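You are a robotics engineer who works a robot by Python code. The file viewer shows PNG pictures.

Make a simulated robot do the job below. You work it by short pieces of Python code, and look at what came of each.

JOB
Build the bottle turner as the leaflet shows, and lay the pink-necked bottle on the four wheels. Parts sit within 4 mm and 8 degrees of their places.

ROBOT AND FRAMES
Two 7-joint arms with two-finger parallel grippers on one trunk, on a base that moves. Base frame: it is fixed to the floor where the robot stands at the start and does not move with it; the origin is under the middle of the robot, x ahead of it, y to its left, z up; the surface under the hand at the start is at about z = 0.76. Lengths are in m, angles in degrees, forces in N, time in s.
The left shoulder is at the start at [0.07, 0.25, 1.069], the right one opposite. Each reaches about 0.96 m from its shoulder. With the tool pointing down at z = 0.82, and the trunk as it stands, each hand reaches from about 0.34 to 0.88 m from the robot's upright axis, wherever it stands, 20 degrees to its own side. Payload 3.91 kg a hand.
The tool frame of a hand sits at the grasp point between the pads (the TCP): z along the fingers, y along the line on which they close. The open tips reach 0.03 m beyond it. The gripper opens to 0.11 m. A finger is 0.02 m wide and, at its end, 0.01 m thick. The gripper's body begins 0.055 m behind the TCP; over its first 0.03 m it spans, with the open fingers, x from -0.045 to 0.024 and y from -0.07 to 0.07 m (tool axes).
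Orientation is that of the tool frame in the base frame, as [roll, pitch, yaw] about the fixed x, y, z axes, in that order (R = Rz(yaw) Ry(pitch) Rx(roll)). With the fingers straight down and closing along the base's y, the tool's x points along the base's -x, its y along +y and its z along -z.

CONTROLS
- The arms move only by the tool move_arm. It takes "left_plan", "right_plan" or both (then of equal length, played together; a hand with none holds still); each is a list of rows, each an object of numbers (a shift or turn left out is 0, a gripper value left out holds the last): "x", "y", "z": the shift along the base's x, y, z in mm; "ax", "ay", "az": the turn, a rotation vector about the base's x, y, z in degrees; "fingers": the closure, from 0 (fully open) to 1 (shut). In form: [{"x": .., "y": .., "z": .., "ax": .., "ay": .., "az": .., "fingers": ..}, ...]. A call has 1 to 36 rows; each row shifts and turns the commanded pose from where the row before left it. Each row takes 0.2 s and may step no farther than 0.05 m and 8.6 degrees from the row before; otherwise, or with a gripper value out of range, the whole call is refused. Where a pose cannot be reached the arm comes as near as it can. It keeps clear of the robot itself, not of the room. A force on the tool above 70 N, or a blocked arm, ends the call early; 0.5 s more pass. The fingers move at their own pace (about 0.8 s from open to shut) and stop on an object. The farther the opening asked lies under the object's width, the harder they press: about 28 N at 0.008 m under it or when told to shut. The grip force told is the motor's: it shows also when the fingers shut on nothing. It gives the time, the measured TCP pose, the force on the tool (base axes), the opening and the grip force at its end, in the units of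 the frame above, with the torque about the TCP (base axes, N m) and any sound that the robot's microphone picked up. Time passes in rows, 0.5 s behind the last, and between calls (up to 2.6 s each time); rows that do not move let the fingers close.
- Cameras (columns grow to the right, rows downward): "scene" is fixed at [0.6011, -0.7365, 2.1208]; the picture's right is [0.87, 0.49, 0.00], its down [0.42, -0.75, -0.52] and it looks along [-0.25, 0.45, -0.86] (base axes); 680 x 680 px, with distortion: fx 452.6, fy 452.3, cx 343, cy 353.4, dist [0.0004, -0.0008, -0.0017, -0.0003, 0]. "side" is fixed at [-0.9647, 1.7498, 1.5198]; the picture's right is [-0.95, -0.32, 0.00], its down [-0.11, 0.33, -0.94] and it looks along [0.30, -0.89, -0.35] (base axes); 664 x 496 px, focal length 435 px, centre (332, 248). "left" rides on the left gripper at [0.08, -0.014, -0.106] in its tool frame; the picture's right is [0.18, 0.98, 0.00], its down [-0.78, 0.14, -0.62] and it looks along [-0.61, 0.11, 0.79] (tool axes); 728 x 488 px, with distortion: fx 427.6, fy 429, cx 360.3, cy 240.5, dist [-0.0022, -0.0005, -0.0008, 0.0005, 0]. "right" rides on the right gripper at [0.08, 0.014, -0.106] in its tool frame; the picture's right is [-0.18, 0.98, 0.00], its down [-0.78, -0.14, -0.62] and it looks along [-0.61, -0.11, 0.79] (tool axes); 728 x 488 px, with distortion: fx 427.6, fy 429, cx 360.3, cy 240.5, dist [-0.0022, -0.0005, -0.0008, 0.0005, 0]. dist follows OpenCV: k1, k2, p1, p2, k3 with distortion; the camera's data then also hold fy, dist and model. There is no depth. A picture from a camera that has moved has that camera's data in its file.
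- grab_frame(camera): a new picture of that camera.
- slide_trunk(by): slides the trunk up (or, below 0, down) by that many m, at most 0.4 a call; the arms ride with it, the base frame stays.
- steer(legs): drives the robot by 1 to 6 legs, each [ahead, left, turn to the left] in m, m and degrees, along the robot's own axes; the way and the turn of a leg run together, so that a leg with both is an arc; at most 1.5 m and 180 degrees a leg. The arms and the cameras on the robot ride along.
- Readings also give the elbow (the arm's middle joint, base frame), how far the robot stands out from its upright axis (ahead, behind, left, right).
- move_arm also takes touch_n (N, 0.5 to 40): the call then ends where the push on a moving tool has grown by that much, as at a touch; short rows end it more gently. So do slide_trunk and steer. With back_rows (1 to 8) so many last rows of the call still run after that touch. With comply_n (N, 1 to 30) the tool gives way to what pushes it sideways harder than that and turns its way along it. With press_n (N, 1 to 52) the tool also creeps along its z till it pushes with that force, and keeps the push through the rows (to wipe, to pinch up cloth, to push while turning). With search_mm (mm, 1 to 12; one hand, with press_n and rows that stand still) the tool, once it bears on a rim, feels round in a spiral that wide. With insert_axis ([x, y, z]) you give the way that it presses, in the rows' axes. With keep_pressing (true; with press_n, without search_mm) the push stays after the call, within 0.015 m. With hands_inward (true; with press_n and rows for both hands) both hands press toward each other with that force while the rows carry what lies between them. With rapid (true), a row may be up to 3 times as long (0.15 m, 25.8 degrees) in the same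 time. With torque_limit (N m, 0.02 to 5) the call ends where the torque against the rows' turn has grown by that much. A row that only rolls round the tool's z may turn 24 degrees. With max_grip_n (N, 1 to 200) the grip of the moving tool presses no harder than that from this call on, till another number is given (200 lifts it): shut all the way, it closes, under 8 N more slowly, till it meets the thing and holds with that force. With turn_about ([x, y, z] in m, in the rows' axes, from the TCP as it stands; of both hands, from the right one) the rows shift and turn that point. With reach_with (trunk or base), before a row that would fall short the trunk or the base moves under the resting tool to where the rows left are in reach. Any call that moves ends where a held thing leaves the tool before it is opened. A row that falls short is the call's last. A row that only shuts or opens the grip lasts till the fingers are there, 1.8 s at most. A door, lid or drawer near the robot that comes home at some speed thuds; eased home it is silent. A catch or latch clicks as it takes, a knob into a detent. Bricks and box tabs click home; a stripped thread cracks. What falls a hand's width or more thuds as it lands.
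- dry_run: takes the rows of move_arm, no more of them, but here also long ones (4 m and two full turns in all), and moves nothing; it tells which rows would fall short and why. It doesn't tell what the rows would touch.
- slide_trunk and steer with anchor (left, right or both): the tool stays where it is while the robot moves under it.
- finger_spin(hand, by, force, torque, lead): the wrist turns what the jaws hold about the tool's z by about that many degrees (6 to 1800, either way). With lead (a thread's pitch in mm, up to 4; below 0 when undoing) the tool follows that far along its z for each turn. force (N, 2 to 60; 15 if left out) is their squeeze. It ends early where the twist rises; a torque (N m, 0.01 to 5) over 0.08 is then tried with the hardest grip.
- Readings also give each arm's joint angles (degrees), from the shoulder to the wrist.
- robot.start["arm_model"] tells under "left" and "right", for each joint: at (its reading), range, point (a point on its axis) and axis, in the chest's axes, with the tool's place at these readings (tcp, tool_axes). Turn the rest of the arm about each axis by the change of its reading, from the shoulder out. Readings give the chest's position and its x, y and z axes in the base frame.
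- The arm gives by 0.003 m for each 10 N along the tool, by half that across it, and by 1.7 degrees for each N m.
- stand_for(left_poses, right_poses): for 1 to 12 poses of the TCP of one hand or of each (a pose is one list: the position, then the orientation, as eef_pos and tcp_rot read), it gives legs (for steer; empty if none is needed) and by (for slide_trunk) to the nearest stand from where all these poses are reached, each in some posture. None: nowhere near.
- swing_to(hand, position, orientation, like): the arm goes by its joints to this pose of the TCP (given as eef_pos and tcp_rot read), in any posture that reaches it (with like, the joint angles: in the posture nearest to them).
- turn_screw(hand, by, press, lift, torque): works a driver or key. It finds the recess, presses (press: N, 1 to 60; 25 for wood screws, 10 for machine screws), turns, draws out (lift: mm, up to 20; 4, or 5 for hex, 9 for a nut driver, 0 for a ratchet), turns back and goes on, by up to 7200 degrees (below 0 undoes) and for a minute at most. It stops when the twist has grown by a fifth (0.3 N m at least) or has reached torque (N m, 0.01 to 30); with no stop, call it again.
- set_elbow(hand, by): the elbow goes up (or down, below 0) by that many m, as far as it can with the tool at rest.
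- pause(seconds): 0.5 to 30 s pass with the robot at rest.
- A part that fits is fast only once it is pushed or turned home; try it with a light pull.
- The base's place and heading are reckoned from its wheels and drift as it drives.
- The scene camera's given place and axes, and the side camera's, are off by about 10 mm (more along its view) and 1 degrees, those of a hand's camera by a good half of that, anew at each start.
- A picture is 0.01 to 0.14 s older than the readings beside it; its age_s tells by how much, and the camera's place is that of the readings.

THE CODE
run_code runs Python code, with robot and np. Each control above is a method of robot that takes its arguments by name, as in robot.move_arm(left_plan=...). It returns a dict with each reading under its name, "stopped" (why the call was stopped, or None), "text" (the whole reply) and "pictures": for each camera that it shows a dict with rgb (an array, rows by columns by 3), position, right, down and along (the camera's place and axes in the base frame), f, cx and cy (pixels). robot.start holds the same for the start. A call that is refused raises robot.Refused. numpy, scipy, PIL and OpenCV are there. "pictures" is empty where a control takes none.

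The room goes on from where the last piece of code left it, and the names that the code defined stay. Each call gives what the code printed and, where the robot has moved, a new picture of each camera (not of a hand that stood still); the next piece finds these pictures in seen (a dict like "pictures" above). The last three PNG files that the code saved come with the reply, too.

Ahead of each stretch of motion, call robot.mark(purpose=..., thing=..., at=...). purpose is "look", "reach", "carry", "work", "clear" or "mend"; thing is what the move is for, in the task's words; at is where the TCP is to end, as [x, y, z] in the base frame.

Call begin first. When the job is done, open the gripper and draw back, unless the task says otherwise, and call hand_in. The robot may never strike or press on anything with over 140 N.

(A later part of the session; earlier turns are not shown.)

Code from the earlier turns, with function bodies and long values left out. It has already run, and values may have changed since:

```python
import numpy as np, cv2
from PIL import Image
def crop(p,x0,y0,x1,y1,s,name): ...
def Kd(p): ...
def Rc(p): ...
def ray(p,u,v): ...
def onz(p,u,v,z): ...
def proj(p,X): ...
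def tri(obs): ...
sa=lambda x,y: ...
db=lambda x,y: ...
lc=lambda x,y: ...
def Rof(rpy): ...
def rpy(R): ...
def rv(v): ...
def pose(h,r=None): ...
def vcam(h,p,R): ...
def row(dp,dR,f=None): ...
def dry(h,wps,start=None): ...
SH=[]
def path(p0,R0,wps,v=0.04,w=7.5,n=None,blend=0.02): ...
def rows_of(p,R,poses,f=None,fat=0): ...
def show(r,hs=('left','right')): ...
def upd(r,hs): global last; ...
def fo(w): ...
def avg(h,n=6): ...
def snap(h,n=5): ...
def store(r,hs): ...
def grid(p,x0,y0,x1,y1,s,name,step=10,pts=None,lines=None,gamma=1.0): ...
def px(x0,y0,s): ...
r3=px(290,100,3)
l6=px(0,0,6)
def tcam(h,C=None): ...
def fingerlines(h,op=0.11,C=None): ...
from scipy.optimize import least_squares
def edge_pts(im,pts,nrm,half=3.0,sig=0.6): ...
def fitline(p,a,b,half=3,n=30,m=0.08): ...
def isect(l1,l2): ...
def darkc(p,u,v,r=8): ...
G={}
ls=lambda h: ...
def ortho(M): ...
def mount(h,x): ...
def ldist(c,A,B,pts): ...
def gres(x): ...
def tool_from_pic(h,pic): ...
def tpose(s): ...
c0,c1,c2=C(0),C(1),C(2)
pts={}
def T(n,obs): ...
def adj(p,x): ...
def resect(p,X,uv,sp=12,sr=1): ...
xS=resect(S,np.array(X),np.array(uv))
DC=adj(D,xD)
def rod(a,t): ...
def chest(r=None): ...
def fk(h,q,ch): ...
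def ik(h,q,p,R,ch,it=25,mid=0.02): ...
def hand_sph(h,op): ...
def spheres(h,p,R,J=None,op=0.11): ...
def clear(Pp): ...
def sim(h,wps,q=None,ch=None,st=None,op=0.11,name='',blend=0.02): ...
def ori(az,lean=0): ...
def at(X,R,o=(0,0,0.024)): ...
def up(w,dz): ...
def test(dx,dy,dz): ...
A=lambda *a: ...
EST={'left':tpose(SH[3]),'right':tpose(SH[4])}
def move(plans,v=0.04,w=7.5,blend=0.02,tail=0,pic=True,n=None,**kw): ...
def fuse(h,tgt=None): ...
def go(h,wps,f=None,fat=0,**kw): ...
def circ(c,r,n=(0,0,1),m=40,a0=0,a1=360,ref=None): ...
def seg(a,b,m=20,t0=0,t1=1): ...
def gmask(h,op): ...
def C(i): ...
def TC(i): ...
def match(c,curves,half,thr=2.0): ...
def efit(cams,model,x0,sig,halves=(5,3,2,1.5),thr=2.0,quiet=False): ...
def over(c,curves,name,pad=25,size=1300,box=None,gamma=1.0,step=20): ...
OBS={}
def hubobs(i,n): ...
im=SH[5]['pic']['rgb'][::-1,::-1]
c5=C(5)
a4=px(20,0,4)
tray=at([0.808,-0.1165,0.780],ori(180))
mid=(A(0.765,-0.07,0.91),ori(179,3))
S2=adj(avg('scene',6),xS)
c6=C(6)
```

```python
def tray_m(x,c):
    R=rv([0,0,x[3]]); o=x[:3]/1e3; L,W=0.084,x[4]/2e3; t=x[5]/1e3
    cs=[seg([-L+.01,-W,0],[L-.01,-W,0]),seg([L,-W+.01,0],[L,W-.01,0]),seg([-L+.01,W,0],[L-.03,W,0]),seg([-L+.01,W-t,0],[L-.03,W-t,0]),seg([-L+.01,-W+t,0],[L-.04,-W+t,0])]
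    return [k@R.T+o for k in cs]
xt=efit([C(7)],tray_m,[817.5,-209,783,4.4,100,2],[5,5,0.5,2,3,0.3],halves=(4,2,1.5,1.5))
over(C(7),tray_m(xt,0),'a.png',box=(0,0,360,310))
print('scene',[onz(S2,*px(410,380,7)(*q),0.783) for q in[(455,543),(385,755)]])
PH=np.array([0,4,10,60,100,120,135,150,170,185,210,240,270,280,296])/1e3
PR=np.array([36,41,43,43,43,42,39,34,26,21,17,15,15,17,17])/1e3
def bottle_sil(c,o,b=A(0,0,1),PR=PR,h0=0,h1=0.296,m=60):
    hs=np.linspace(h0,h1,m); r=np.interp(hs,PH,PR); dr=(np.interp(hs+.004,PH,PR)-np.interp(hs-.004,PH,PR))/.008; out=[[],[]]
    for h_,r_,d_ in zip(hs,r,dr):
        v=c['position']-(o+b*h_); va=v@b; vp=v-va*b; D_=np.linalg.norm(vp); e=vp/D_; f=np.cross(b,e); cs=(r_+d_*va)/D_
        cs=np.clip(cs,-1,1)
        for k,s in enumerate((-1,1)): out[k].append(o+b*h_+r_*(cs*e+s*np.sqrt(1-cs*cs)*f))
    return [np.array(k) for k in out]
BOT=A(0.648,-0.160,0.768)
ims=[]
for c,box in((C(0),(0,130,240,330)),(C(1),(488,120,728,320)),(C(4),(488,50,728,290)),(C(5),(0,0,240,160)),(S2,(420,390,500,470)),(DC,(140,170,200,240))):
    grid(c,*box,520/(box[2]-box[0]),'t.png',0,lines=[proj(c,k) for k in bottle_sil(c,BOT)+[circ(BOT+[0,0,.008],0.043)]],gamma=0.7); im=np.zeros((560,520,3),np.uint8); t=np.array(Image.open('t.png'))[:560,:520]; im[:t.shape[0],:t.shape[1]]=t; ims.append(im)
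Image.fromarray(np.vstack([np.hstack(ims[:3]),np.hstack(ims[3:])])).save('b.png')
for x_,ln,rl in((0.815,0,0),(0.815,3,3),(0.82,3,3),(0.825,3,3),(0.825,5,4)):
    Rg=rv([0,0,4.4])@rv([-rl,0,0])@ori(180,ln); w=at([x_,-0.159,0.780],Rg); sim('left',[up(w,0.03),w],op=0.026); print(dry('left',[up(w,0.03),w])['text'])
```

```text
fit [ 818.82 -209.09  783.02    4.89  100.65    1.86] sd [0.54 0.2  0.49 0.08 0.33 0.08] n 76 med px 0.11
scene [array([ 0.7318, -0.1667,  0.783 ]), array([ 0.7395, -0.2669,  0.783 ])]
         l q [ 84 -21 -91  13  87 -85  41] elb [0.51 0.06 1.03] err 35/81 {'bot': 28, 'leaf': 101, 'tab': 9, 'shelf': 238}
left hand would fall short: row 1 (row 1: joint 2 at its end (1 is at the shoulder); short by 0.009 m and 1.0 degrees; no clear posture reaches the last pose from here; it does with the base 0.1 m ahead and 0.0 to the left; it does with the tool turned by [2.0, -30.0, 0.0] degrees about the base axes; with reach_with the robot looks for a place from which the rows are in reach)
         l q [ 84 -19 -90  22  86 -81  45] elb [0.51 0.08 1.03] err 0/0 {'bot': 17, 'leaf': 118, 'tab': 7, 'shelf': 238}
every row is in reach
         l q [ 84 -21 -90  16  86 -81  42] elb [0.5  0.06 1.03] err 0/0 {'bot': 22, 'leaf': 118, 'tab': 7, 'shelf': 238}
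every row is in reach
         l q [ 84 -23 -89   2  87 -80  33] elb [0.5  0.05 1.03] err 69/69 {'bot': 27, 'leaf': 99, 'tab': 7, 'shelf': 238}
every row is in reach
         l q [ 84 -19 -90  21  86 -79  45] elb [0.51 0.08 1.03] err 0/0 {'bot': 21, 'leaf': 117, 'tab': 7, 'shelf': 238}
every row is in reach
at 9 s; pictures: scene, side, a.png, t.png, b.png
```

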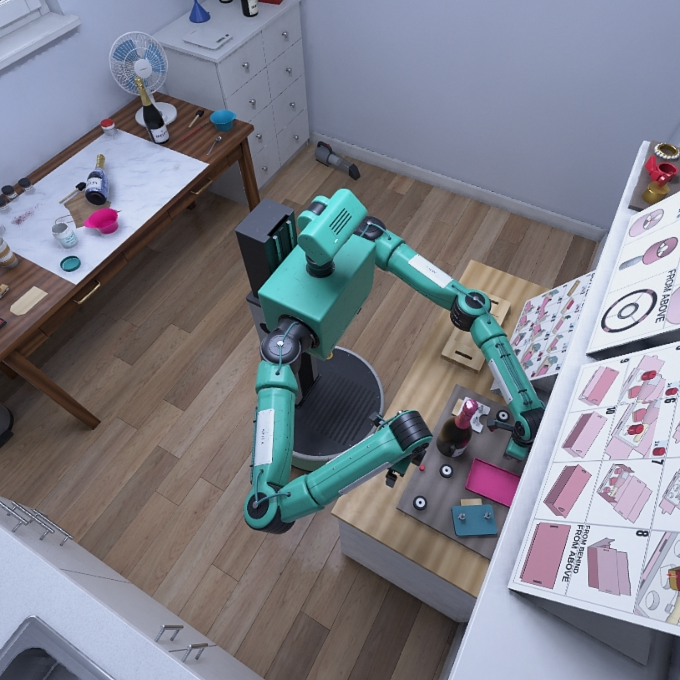

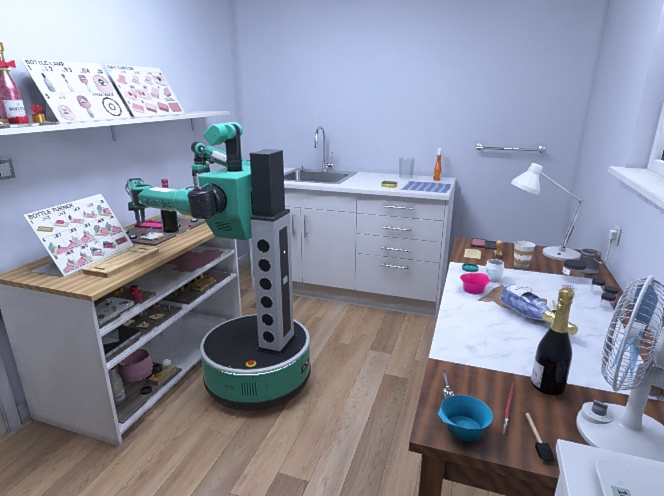

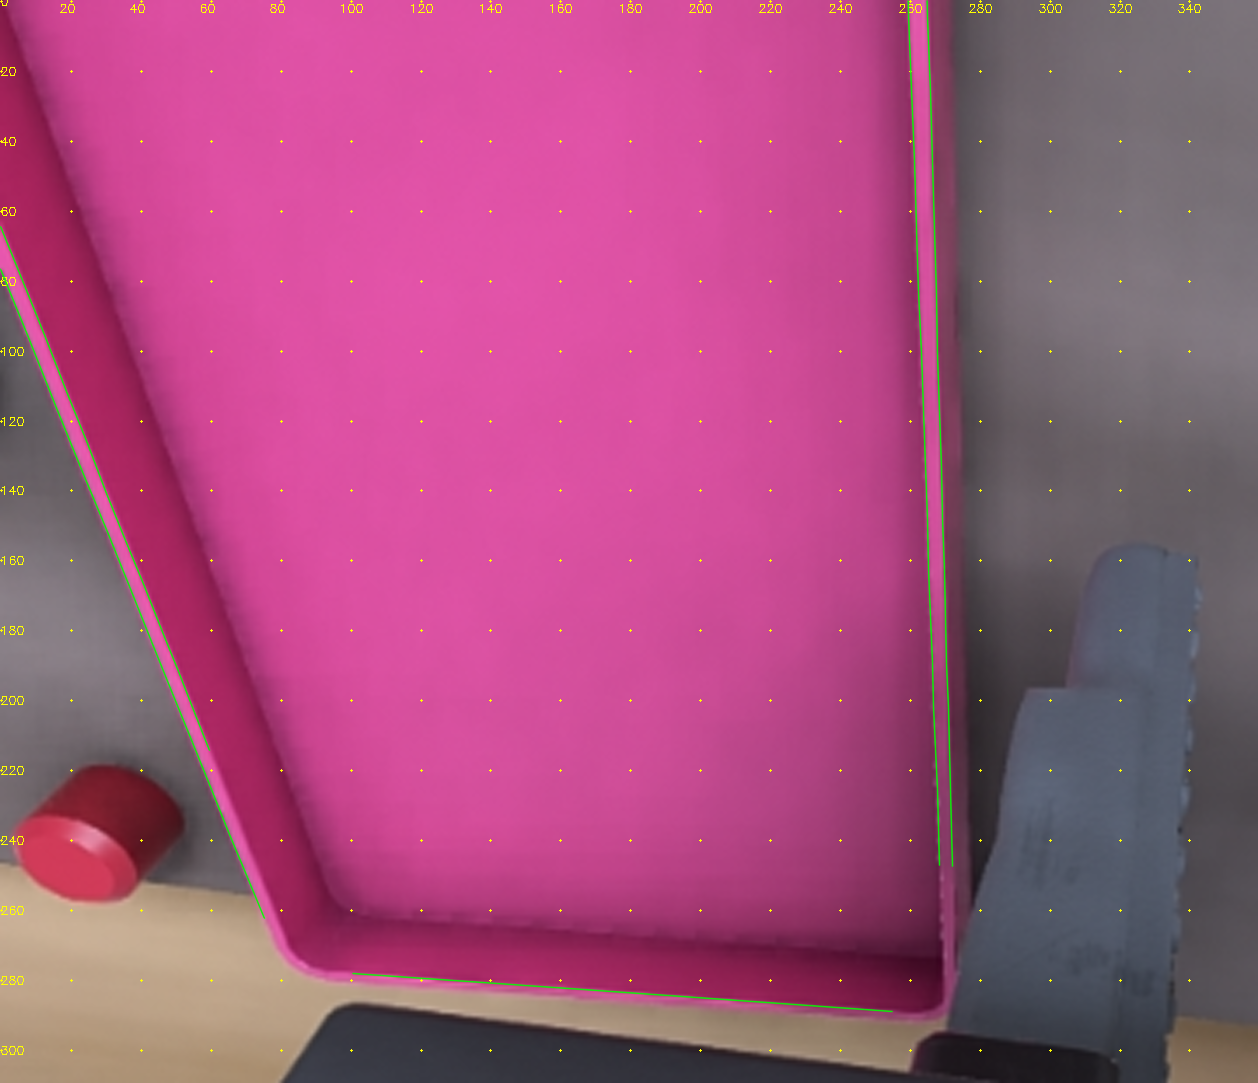

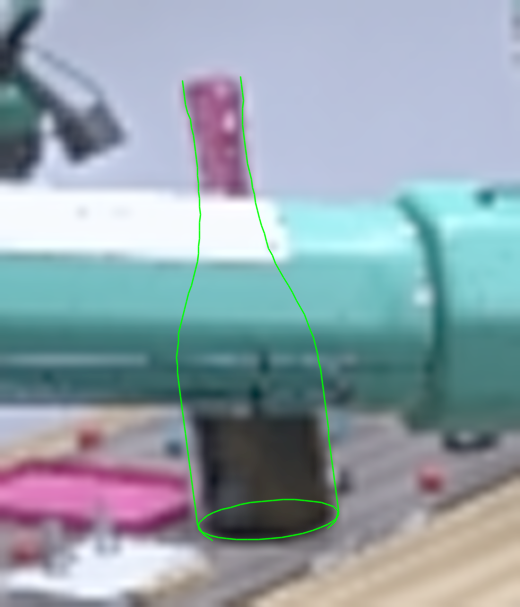

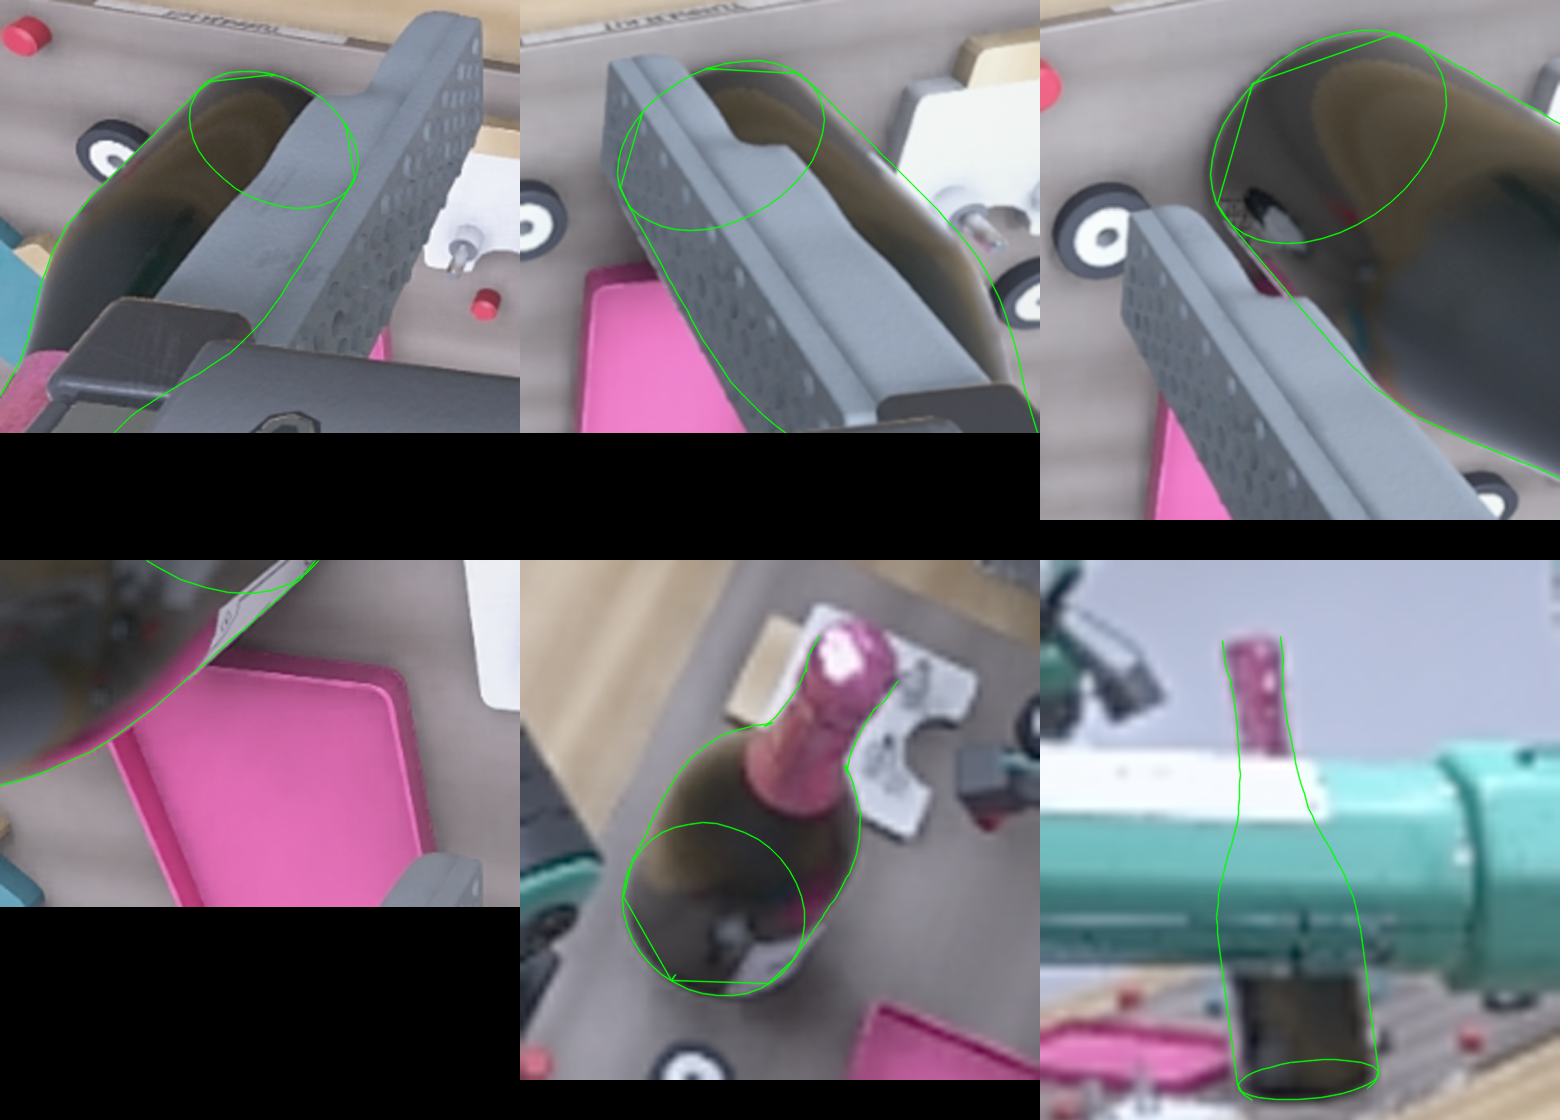

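```python
Rg=rv([0,0,4.8])@rv([-2.5,0,0])@ori(180,5); trayG=at([0.822,-0.1592,0.7758],Rg,(0,0,0.03))
wps=[(trayG[0]+[0,0.001,0.03],Rg),up(trayG,0.012),trayG]
sim('left',wps,op=0.026,blend=0.005)
robot.mark(purpose='reach',thing='pink tray',at=trayG[0].tolist())
r=go('left',wps,v=0.018,blend=0.005)
grid(C(-1),200,60,560,330,4,'a.png',20)
```

```text
l q [ 84 -19 -91  21  85 -80  46] elb [0.51 0.07 1.03] err 0/0 {'bot': 19, 'leaf': 119, 'tab': 9, 'shelf': 238}
t 11.3 stopped: None base [0.0705, -0.0227, 0.0] chest z 1.0661
  left [0.8203, -0.1579, 0.806] [-177.7, 5.0, -175.3] F [-0.4, -0.4, -1.0] T [0.01, 0.02, -0.01] op 0.0263 g 0.0 
    q [84.1, -17.8, -89.6, 24.3, 83.4, -80.5, 47.2] elb [0.5099, 0.0839, 1.0247]
  * left joints allow a turn about the tool's z of [220.0, -120.0]
shot 8 left
   left err mm [1.7 1.6 1.1] deg [ 0.24  0.04 -0.25]
at 11 s; pictures: scene, left, side, a.png
```

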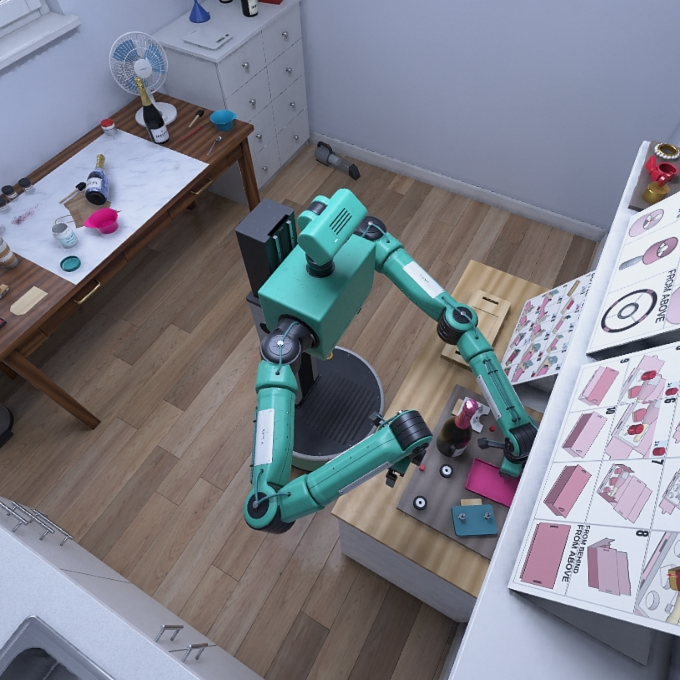

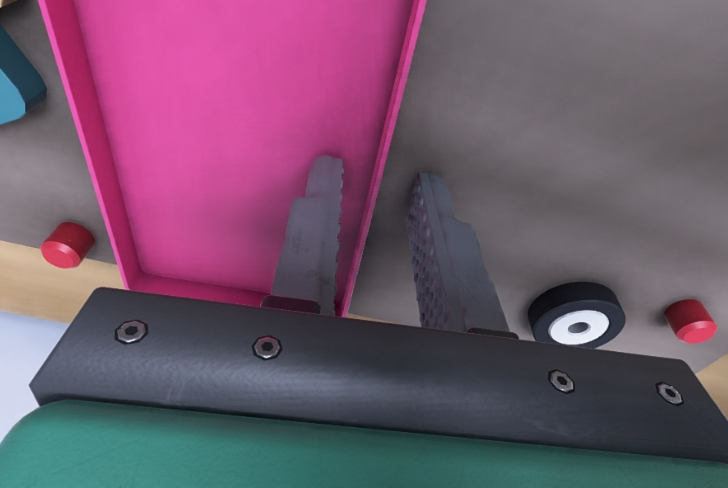

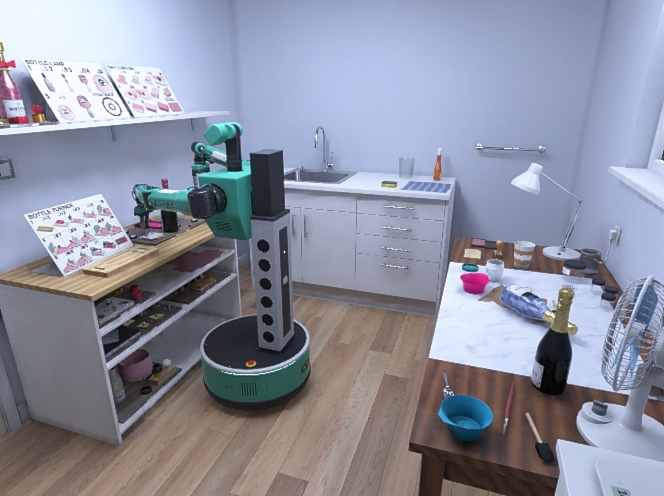

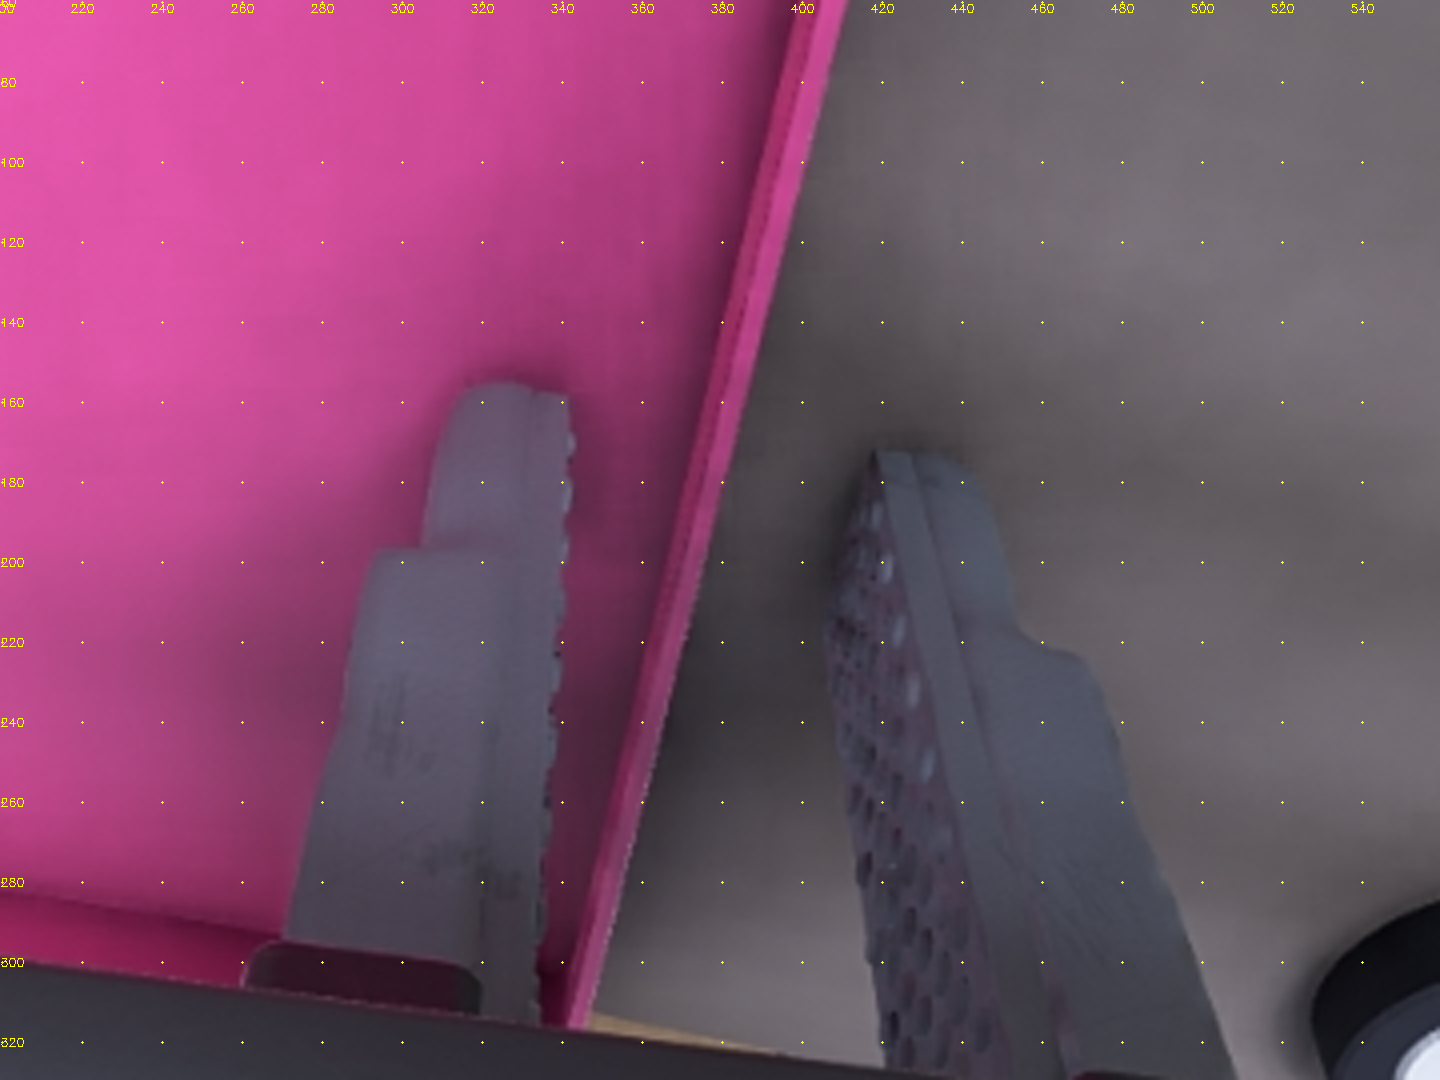

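```python
def grip(h,f=1.0,**kw):
    r=upd(robot.move_arm(**{h+'_plan':[{'fingers':float(f)}]},**kw),[h]); fuse(h,EST[h]); return r
grip('left')
robot.mark(purpose='carry',thing='pink tray',at=[0.614,0.28,0.815])
p,R=EST['left']
go('left',[(p+[0,0.002,0.03],R),(p+[-0.008,0.03,0.075],R)],v=0.025,blend=0.01)
```

```text
t 11.8 stopped: None base [0.0705, -0.0227, 0.0] chest z 1.0661
  left [0.8191, -0.1582, 0.806] [-177.3, 5.1, -175.0] F [-0.6, 0.8, 0.5] T [0.06, 0.02, -0.05] op 0.0012 g 28.4 
    q [84.0, -17.2, -89.5, 25.6, 83.4, -80.1, 47.9] elb [0.5137, 0.0877, 1.0253]
  * left_mean force [0.01, -0.11, 0.11]
  * right_mean force [0.06, -0.14, -0.27]
  * left joints allow a turn about the tool's z of [220.0, -120.0]
shot 9 left
   left err mm [-2.1 -1.4 -1.2] deg [-0.4  -0.14  0.11]
t 13.8 stopped: None base [0.0705, -0.0226, 0.0] chest z 1.0696
  left [0.8131, -0.1279, 0.8797] [-177.4, 5.1, -175.1] F [-0.3, 0.6, 0.0] T [0.01, -0.02, -0.01] op 0.0011 g 27.6 
    q [89.6, -8.3, -87.9, 40.8, 85.4, -85.7, 53.8] elb [0.5343, 0.1476, 1.0683]
  * left joints allow a turn about the tool's z of [220.0, -120.0]
shot 10 left
   left err mm [ 1.5  1.  -0.1] deg [ 0.04  0.04 -0.03]
at 14 s; pictures: scene, left, side
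```

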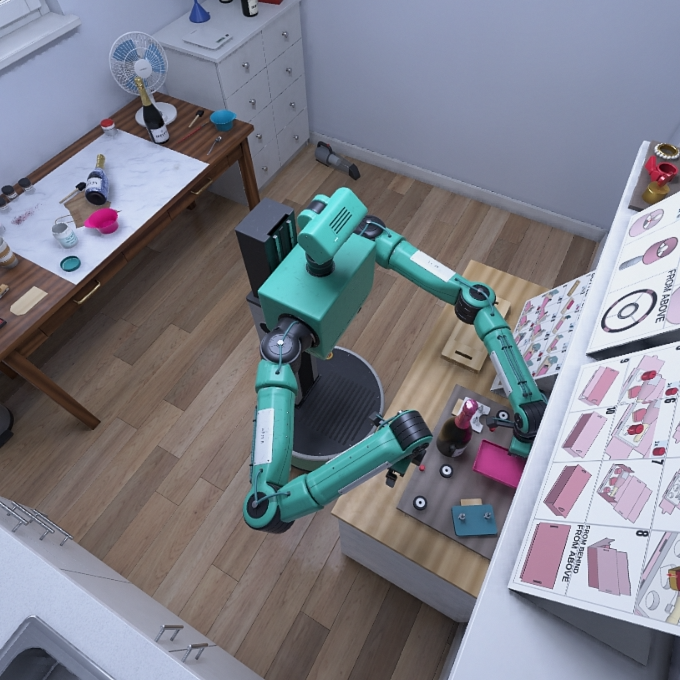

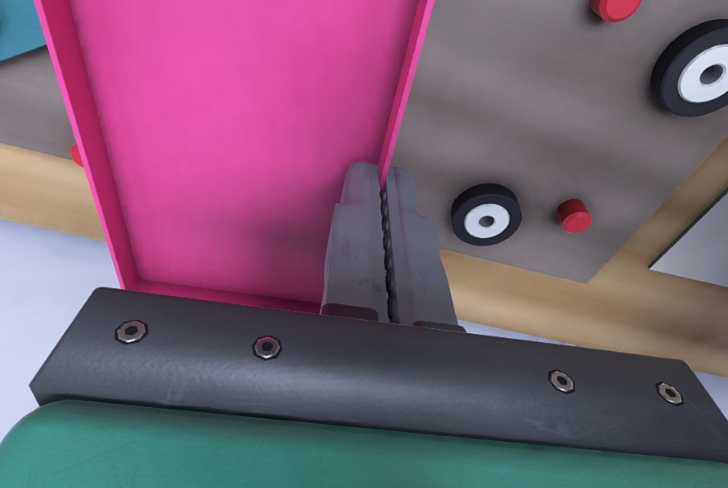

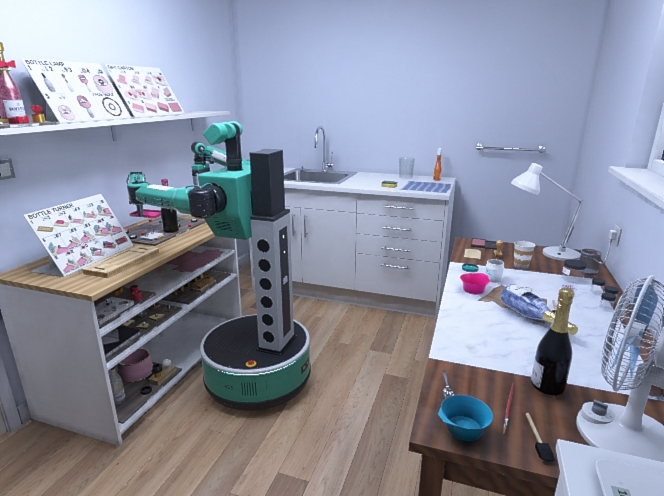

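```python
def tray_c(L=0.085,W=0.05,t=0.002,d=0.014):
    return dict(ro=seg([-L+.01,-W,0],[L-.01,-W,0]),ri=seg([-L+.01,-W+t,0],[L-.03,-W+t,0]),lo=seg([-L+.01,W,0],[L-.03,W,0]),li=seg([-L+.01,W-t,0],[L-.03,W-t,0]),
      fo=seg([L,-W+.01,0],[L,W-.01,0]),ff=seg([L-t,-W+.01,-d],[L-t,W-.01,-d]),rf=seg([-L+.01,-W+t,-d],[L-.01,-W+t,-d]),no=seg([-L,-W+.01,0],[-L,W-.01,0]))
def place(cs,x,R0=np.eye(3)):
    R=rv(x[3:6])@R0; return [k@R.T+x[:3]/1e3 for k in cs]
def withk(i,k,tool=False):
    c=TC(i) if tool else C(i); c['k']=k; return c
m=lambda x,c:place([tray_c(L=x[6]/2e3,W=x[7]/2e3,d=x[8]/1e3)[k] for k in c['k']],x)
x=efit([withk(2,['fo','lo','ff']),withk(3,['fo','lo','ff']),withk(5,['no','ro','lo']),withk(1,['no','ro'])],m,[796.5,-162.5,784,0,0,0.3,170,100,14],[4,4,1,.01,.01,2,4,.01,2],halves=(3,2,1.5))
x=efit([withk(7,['ro','ri','lo','li','fo','ff','rf']),withk(8,['ro','ri','lo','li','ff','rf'])],m,[818.5,-209,784,0,0,4.8,170,100,x[8]],[4,4,2,.01,.01,2,.01,1,2],halves=(3,2,1.5)); dd=x[8]
x=efit([withk(7,['ro','ri','lo','li','fo','ff','rf'])],m,[x[0],x[1],784,0,0,4.8,170,100,dd],[4,4,2,.01,.01,2,.01,.01,2],halves=(3,2,1.2)); dd=x[8]
over(C(7),m(x,withk(7,['ro','ri','lo','li','fo','ff','rf'])),'c.png',box=(40,180,300,310))
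x=efit([withk(8,['ro','ri','lo','li','ff','rf'])],m,x,[4,4,2,.01,.01,2,.01,.01,.01],halves=(4,3,2,1.5))
p,R=SH[8]['fit']; o=R.T@(x[:3]/1e3-p); Rt0=R.T@rv(x[3:6]); print(o)
c=withk(10,['ro','ri','lo','li','ff','rf'],True)
xh=efit([c],lambda x,c:place([tray_c(d=dd/1e3)[k] for k in c['k']],x,Rt0),np.r_[o*1e3,0,0,0],[1,2,2,3,1,2],halves=(7,4,3,2,1.5))
over(c,place([tray_c(d=dd/1e3)[k] for k in c['k']],xh,Rt0),'a.png',box=(20,0,460,330))
trayH=(xh[:3]/1e3,rv(xh[3:])@Rt0); print('tray attitude',rpy(EST['left'][1]@trayH[1]))
def rect(x0,x1,y0,y1,z=0,m=12,g=0.1): return [seg([x0,y0,z],[x1,y0,z],m,g,1-g),seg([x1,y0,z],[x1,y1,z],m,g,1-g),seg([x1,y1,z],[x0,y1,z],m,g,1-g),seg([x0,y1,z],[x0,y0,z],m,g,1-g)]
def base_c(d):
    W,yr,yl,rw,rl,sr,sl,sw,st=np.array(d)/1e3
    return dict(out=rect(-W/2,W/2,yr,yl,m=24),rec=rect(-rw/2,rw/2,-rl/2,rl/2,m=24),sR=rect(-sw/2,sw/2,sr-st/2,sr+st/2),sL=rect(-sw/2,sw/2,sl-st/2,sl+st/2))
mb=lambda x,c:place(sum([base_c(x[6:])[k] for k in c['k']],[]),x)
c=withk(0,['out','rec','sR','sL'])
xb=efit([c],mb,[565.3,282.2,782,0,0,0.3,140,-161,173,100.5,171.3,-127.4,141.5,60.5,12.2],[3,3,.01,.2,.2,1,3,3,3,2,2,2,2,2,2],halves=(3,2,1.5))
over(c,mb(xb,c),'b.png',size=1500)
```

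```text
fit [ 796.41 -162.37  784.4     0.     -0.     -0.09  171.12  100.     13.63] sd [0.24 0.16 0.21 0.01 0.01 0.15 0.37 0.01 0.31] n 157 med px 0.10
fit [ 820.02 -209.18  782.72   -0.     -0.      4.95  170.    100.99   12.68] sd [0.31 0.08 0.27 0.01 0.01 0.05 0.01 0.19 0.1 ] n 178 med px 0.13
fit [ 818.26 -208.51  784.35   -0.     -0.      4.92  170.    100.     12.55] sd [0.2  0.08 0.17 0.01 0.01 0.08 0.01 0.01 0.13] n 106 med px 0.15
fit [ 818.99 -207.78  785.65   -0.     -0.      4.93  170.    100.     12.55] sd [0.22 0.05 0.1  0.01 0.01 0.07 0.01 0.01 0.01] n 89 med px 0.22
[ 0.008  -0.05    0.0225]
fit [  6.85 -50.04  22.01   1.64  -0.53  -0.12] sd [0.73 0.11 0.3  0.26 0.27 0.15] n 74 med px 0.17
tray attitude [-2.0343 -0.6092  5.0266]
fit [ 565.4   282.02  782.     -0.03    0.03    0.35  140.02 -160.42  170.5   101.68  171.99 -127.35  141.56   60.5    12.47] sd [0.1  0.16 0.01 0.16 0.17 0.09 0.39 0.26 0.5  0.34 0.4  0.26 0.4  0.29 0.26] n 254 med px 0.07
at 14 s; pictures: c.png, a.png, b.png
```

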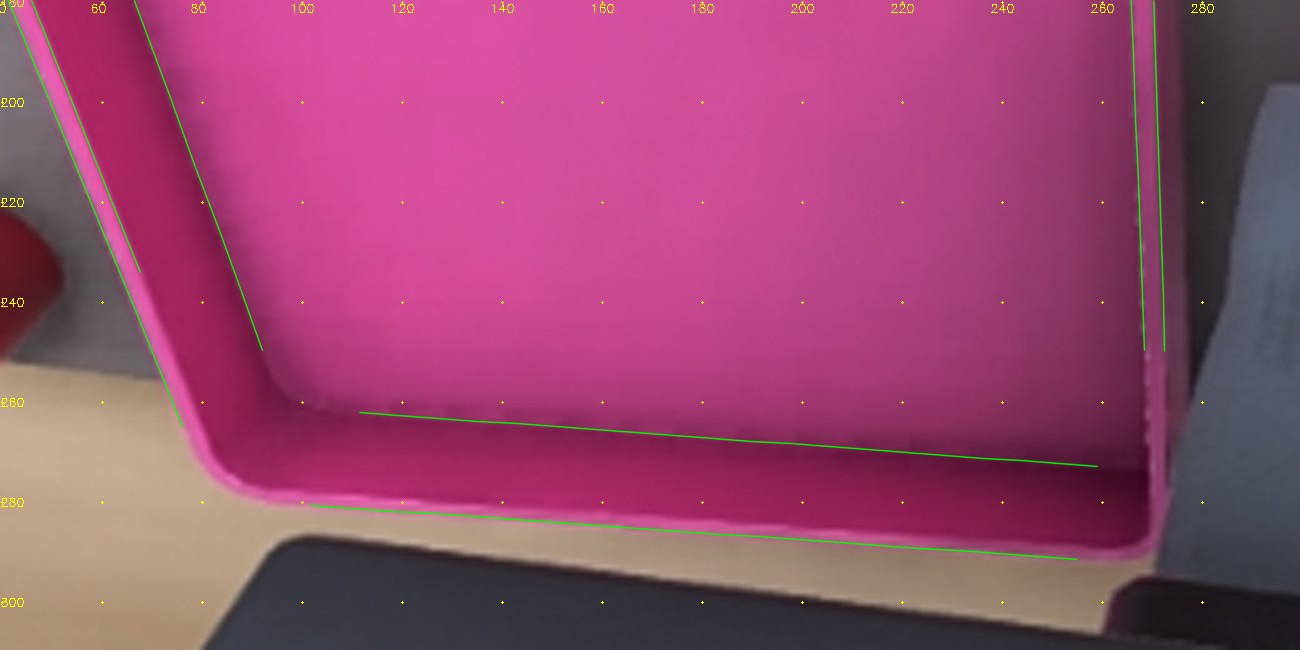

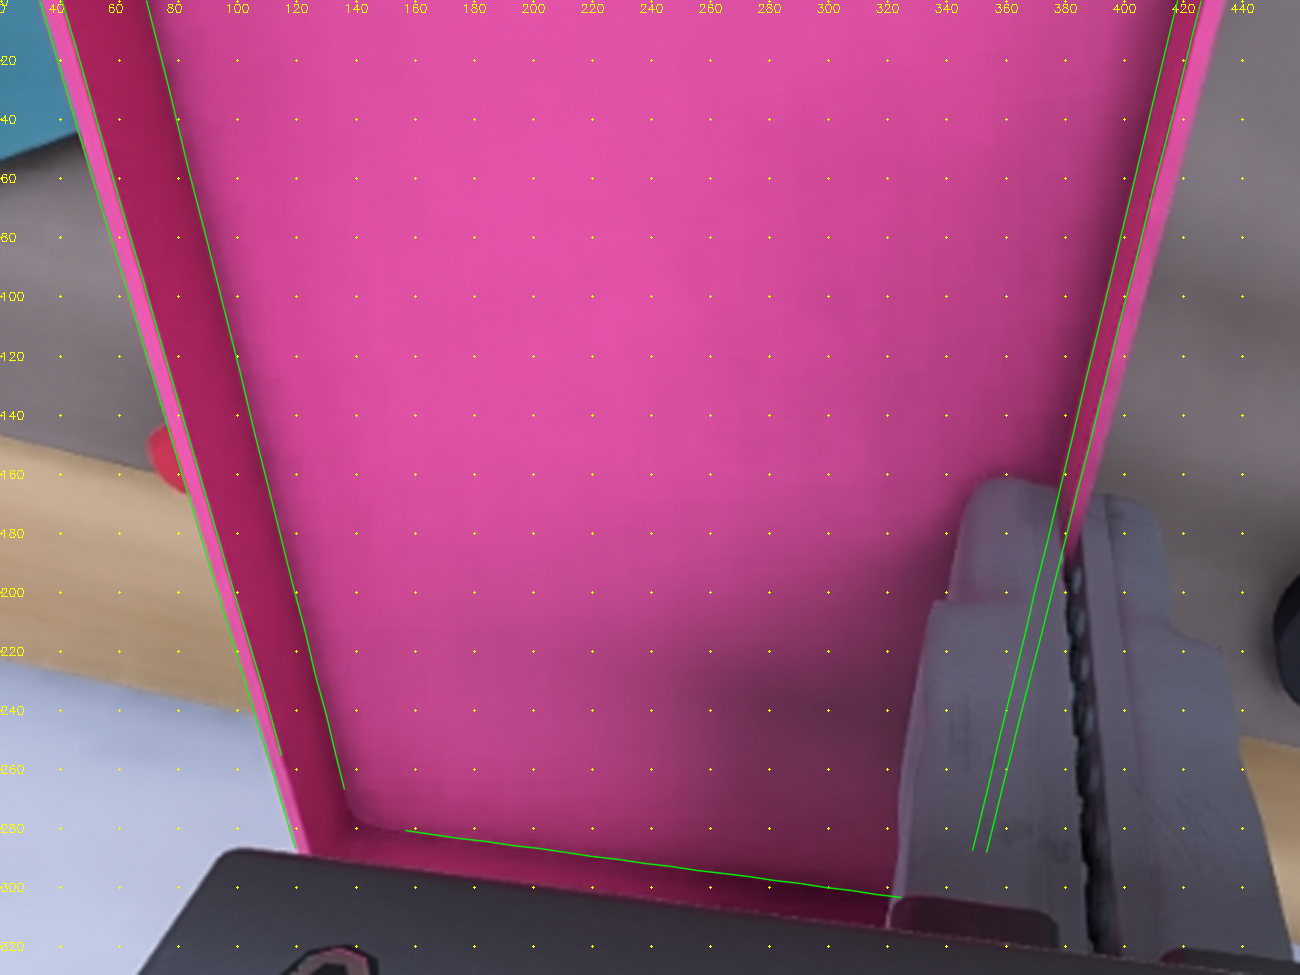

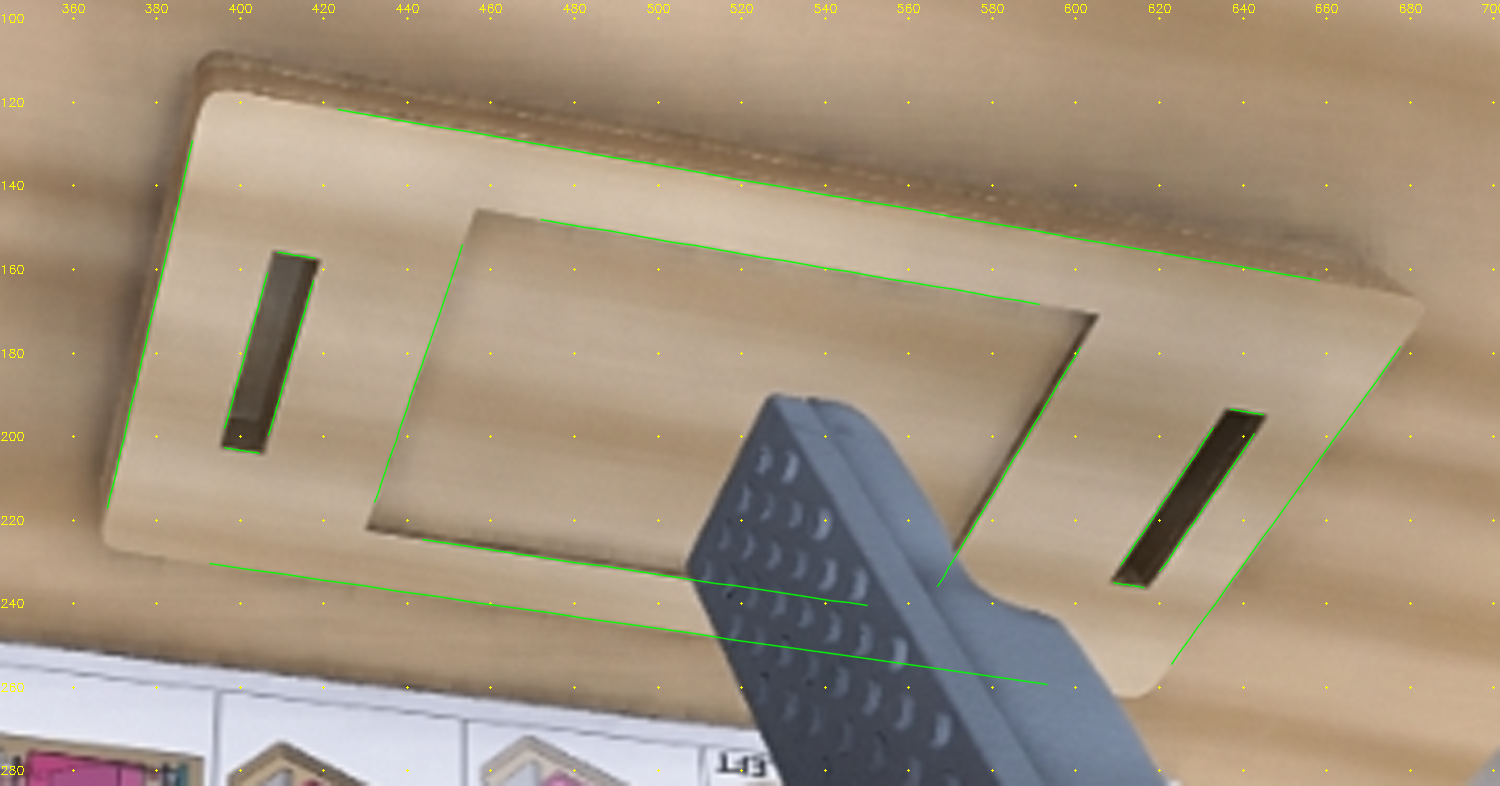

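```python
c=withk(10,['ro','ri','lo','li','ff','rf'],True)
mt=lambda x,c:place([tray_c(d=dd/1e3)[k] for k in c['k']],x,Rt0)
xh=efit([c],mt,[7.5,-48.6,21.3,2.2,-0.3,0],[1,2,2,3,1,2],halves=(3,2,1.5))
over(c,mt(xh,c),'a.png',box=(20,0,460,330),size=900)
trayH=(xh[:3]/1e3,rv(xh[3:])@Rt0); print('tray attitude',rpy(EST['left'][1]@trayH[1]))
BD=np.array([140,-160,170,101.7,172,-127.2,141.3,60.5,12.4]); BX=A(564.8,282.0,782.3,0,0,0.3)
def hold(H,o,R):
    Rt=R@H[1].T; return (np.array(o,float)-Rt@H[0],Rt)
wps=[hold(trayH,[0.795,-0.075,0.865],rv([0,0,-3])),hold(trayH,[0.69,0.0,0.865],rv([0,0,-22])),hold(trayH,[0.585,0.10,0.86],rv([0,0,-62])),hold(trayH,[0.5648,0.276,0.828],rv([0,0,-89.7]))]
sim('left',wps,op=0.002)
edge=np.vstack(rect(-.085,.085,-.05,.05,-0.008,g=0)); mn={}
for p,R in path(*EST['left'],wps):
    E=(edge@trayH[1].T+trayH[0])@R.T+p
    for k,v in clear(np.c_[E,np.full(len(E),0.005)]).items(): mn[k]=min(mn.get(k,9),v)
print(mn)
if mn['bot']>0.02 and mn['leaf']>0.02: go('left',wps,v=0.032)
```

```text
fit [  7.34 -48.72  20.34   2.18   0.16   0.24] sd [0.74 0.12 0.3  0.25 0.26 0.15] n 74 med px 0.20
tray attitude [-2.533   0.0569  4.5761]
         l q [ 85  60 -89 110  90 -84 -40] elb [0.36 0.56 1.05] err 0/0 {'bot': 32, 'leaf': 13, 'tab': 53, 'shelf': 195}
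{'bot': np.float64(0.019680764847338928), 'leaf': np.float64(0.034858243623874144), 'tab': np.float64(0.032999999999999925), 'shelf': np.float64(0.4580008791903696)}
at 14 s; pictures: a.png
```

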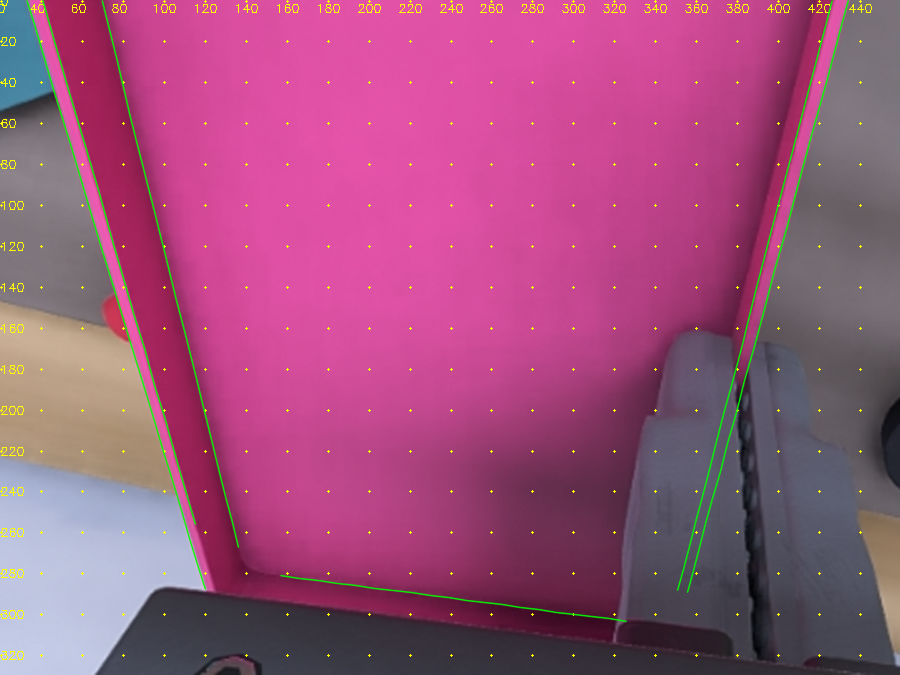

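```python
def chk(h,H,edge,wps):
    mn={}
    for p,R in path(*EST[h],wps,v=0.015,w=3):
        E=(edge@H[1].T+H[0])@R.T+p
        for k,v in clear(np.c_[E,np.full(len(E),0.003)]).items(): mn[k]=min(mn.get(k,9),round(float(v),3))
    print('part clearance',mn); return mn
wps=[hold(trayH,[0.80,-0.085,0.865],rv([0,0,-3])),hold(trayH,[0.69,-0.015,0.865],rv([0,0,-15])),hold(trayH,[0.56,0.07,0.86],rv([0,0,-52])),hold(trayH,[0.54,0.255,0.835],rv([0,0,-89.7]))]
sim('left',wps,op=0.002); mn=chk('left',trayH,edge,wps)
if mn['bot']>0.02 and mn['leaf']>0.02: go('left',wps,v=0.032)
```

```text
l q [ 86  60 -89 115  90 -84 -35] elb [0.36 0.56 1.05] err 0/0 {'bot': 33, 'leaf': 23, 'tab': 60, 'shelf': 194}
part clearance {'bot': 0.019, 'leaf': 0.051, 'tab': 0.042, 'shelf': 0.46}
at 14 s; pictures: none, as the robot has not moved
```

```python
from scipy.optimize import minimize
def mk(z): return [hold(trayH,[z[0],z[1],0.865],rv([0,0,z[2]*100])),hold(trayH,[z[3],z[4],0.865],rv([0,0,z[5]*100])),hold(trayH,[0.555,0.07,0.86],rv([0,0,-52])),hold(trayH,[0.54,0.255,0.835],rv([0,0,-89.7]))]
def cost(z):
    m=[]
    for p,R in path(*EST['left'],mk(z),n=24):
        E=(edge@trayH[1].T+trayH[0])@R.T+p
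        d=clear(np.vstack([np.c_[E,np.full(len(E),0.003)],spheres('left',p,R,None,0.002)])); m+=[d['bot'],d['leaf']]
    return np.sum(np.exp(-np.array(m)/0.008))
z0=A(0.80,-0.085,-0.03,0.69,-0.015,-0.15)
s=minimize(lambda z:cost(z)+2*np.sum((z-z0)**2),z0,method='Nelder-Mead',options=dict(maxfev=250,initial_simplex=np.vstack([z0,z0+np.diag([.01,.01,-.08,-.01,.01,-.08])]))); print(s.x)
wps=mk(s.x); sim('left',wps,op=0.002); mn=chk('left',trayH,edge,wps)
if mn['bot']>0.02 and mn['leaf']>0.02: go('left',wps,v=0.032)
```

```text
[ 0.8809 -0.1084 -0.1039  0.6443 -0.0126 -0.1676]
         l q [ 86  60 -89 115  90 -84 -35] elb [0.36 0.56 1.05] err 0/7 {'bot': 43, 'leaf': 29, 'tab': 60, 'shelf': 194}
part clearance {'bot': 0.03, 'leaf': 0.064, 'tab': 0.042, 'shelf': 0.46}
t 15.3 stopped: None base [0.0705, -0.0226, 0.0] chest z 1.0693
  left [0.869, -0.0865, 0.8827] [-179.3, 5.1, 175.0] F [0.4, -0.2, -0.9] T [0.02, -0.02, 0.0] op 0.0011 g 27.9 
    q [90.3, -19.6, -86.4, 7.9, 85.3, -85.5, 22.6] elb [0.5102, 0.0729, 1.0725]
  * left hand out of reach, approached as far as the arm can row 4 (row 4: the arm is stretched; short by 0.024 m and 4.0 degrees)
  * left joints allow a turn about the tool's z of [190.0, -150.0]
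shot 11 left
   left err mm [ 279.6 -336.2   26.6] deg [-0.37  0.55 84.63]
at 15 s; pictures: scene, left, side
```

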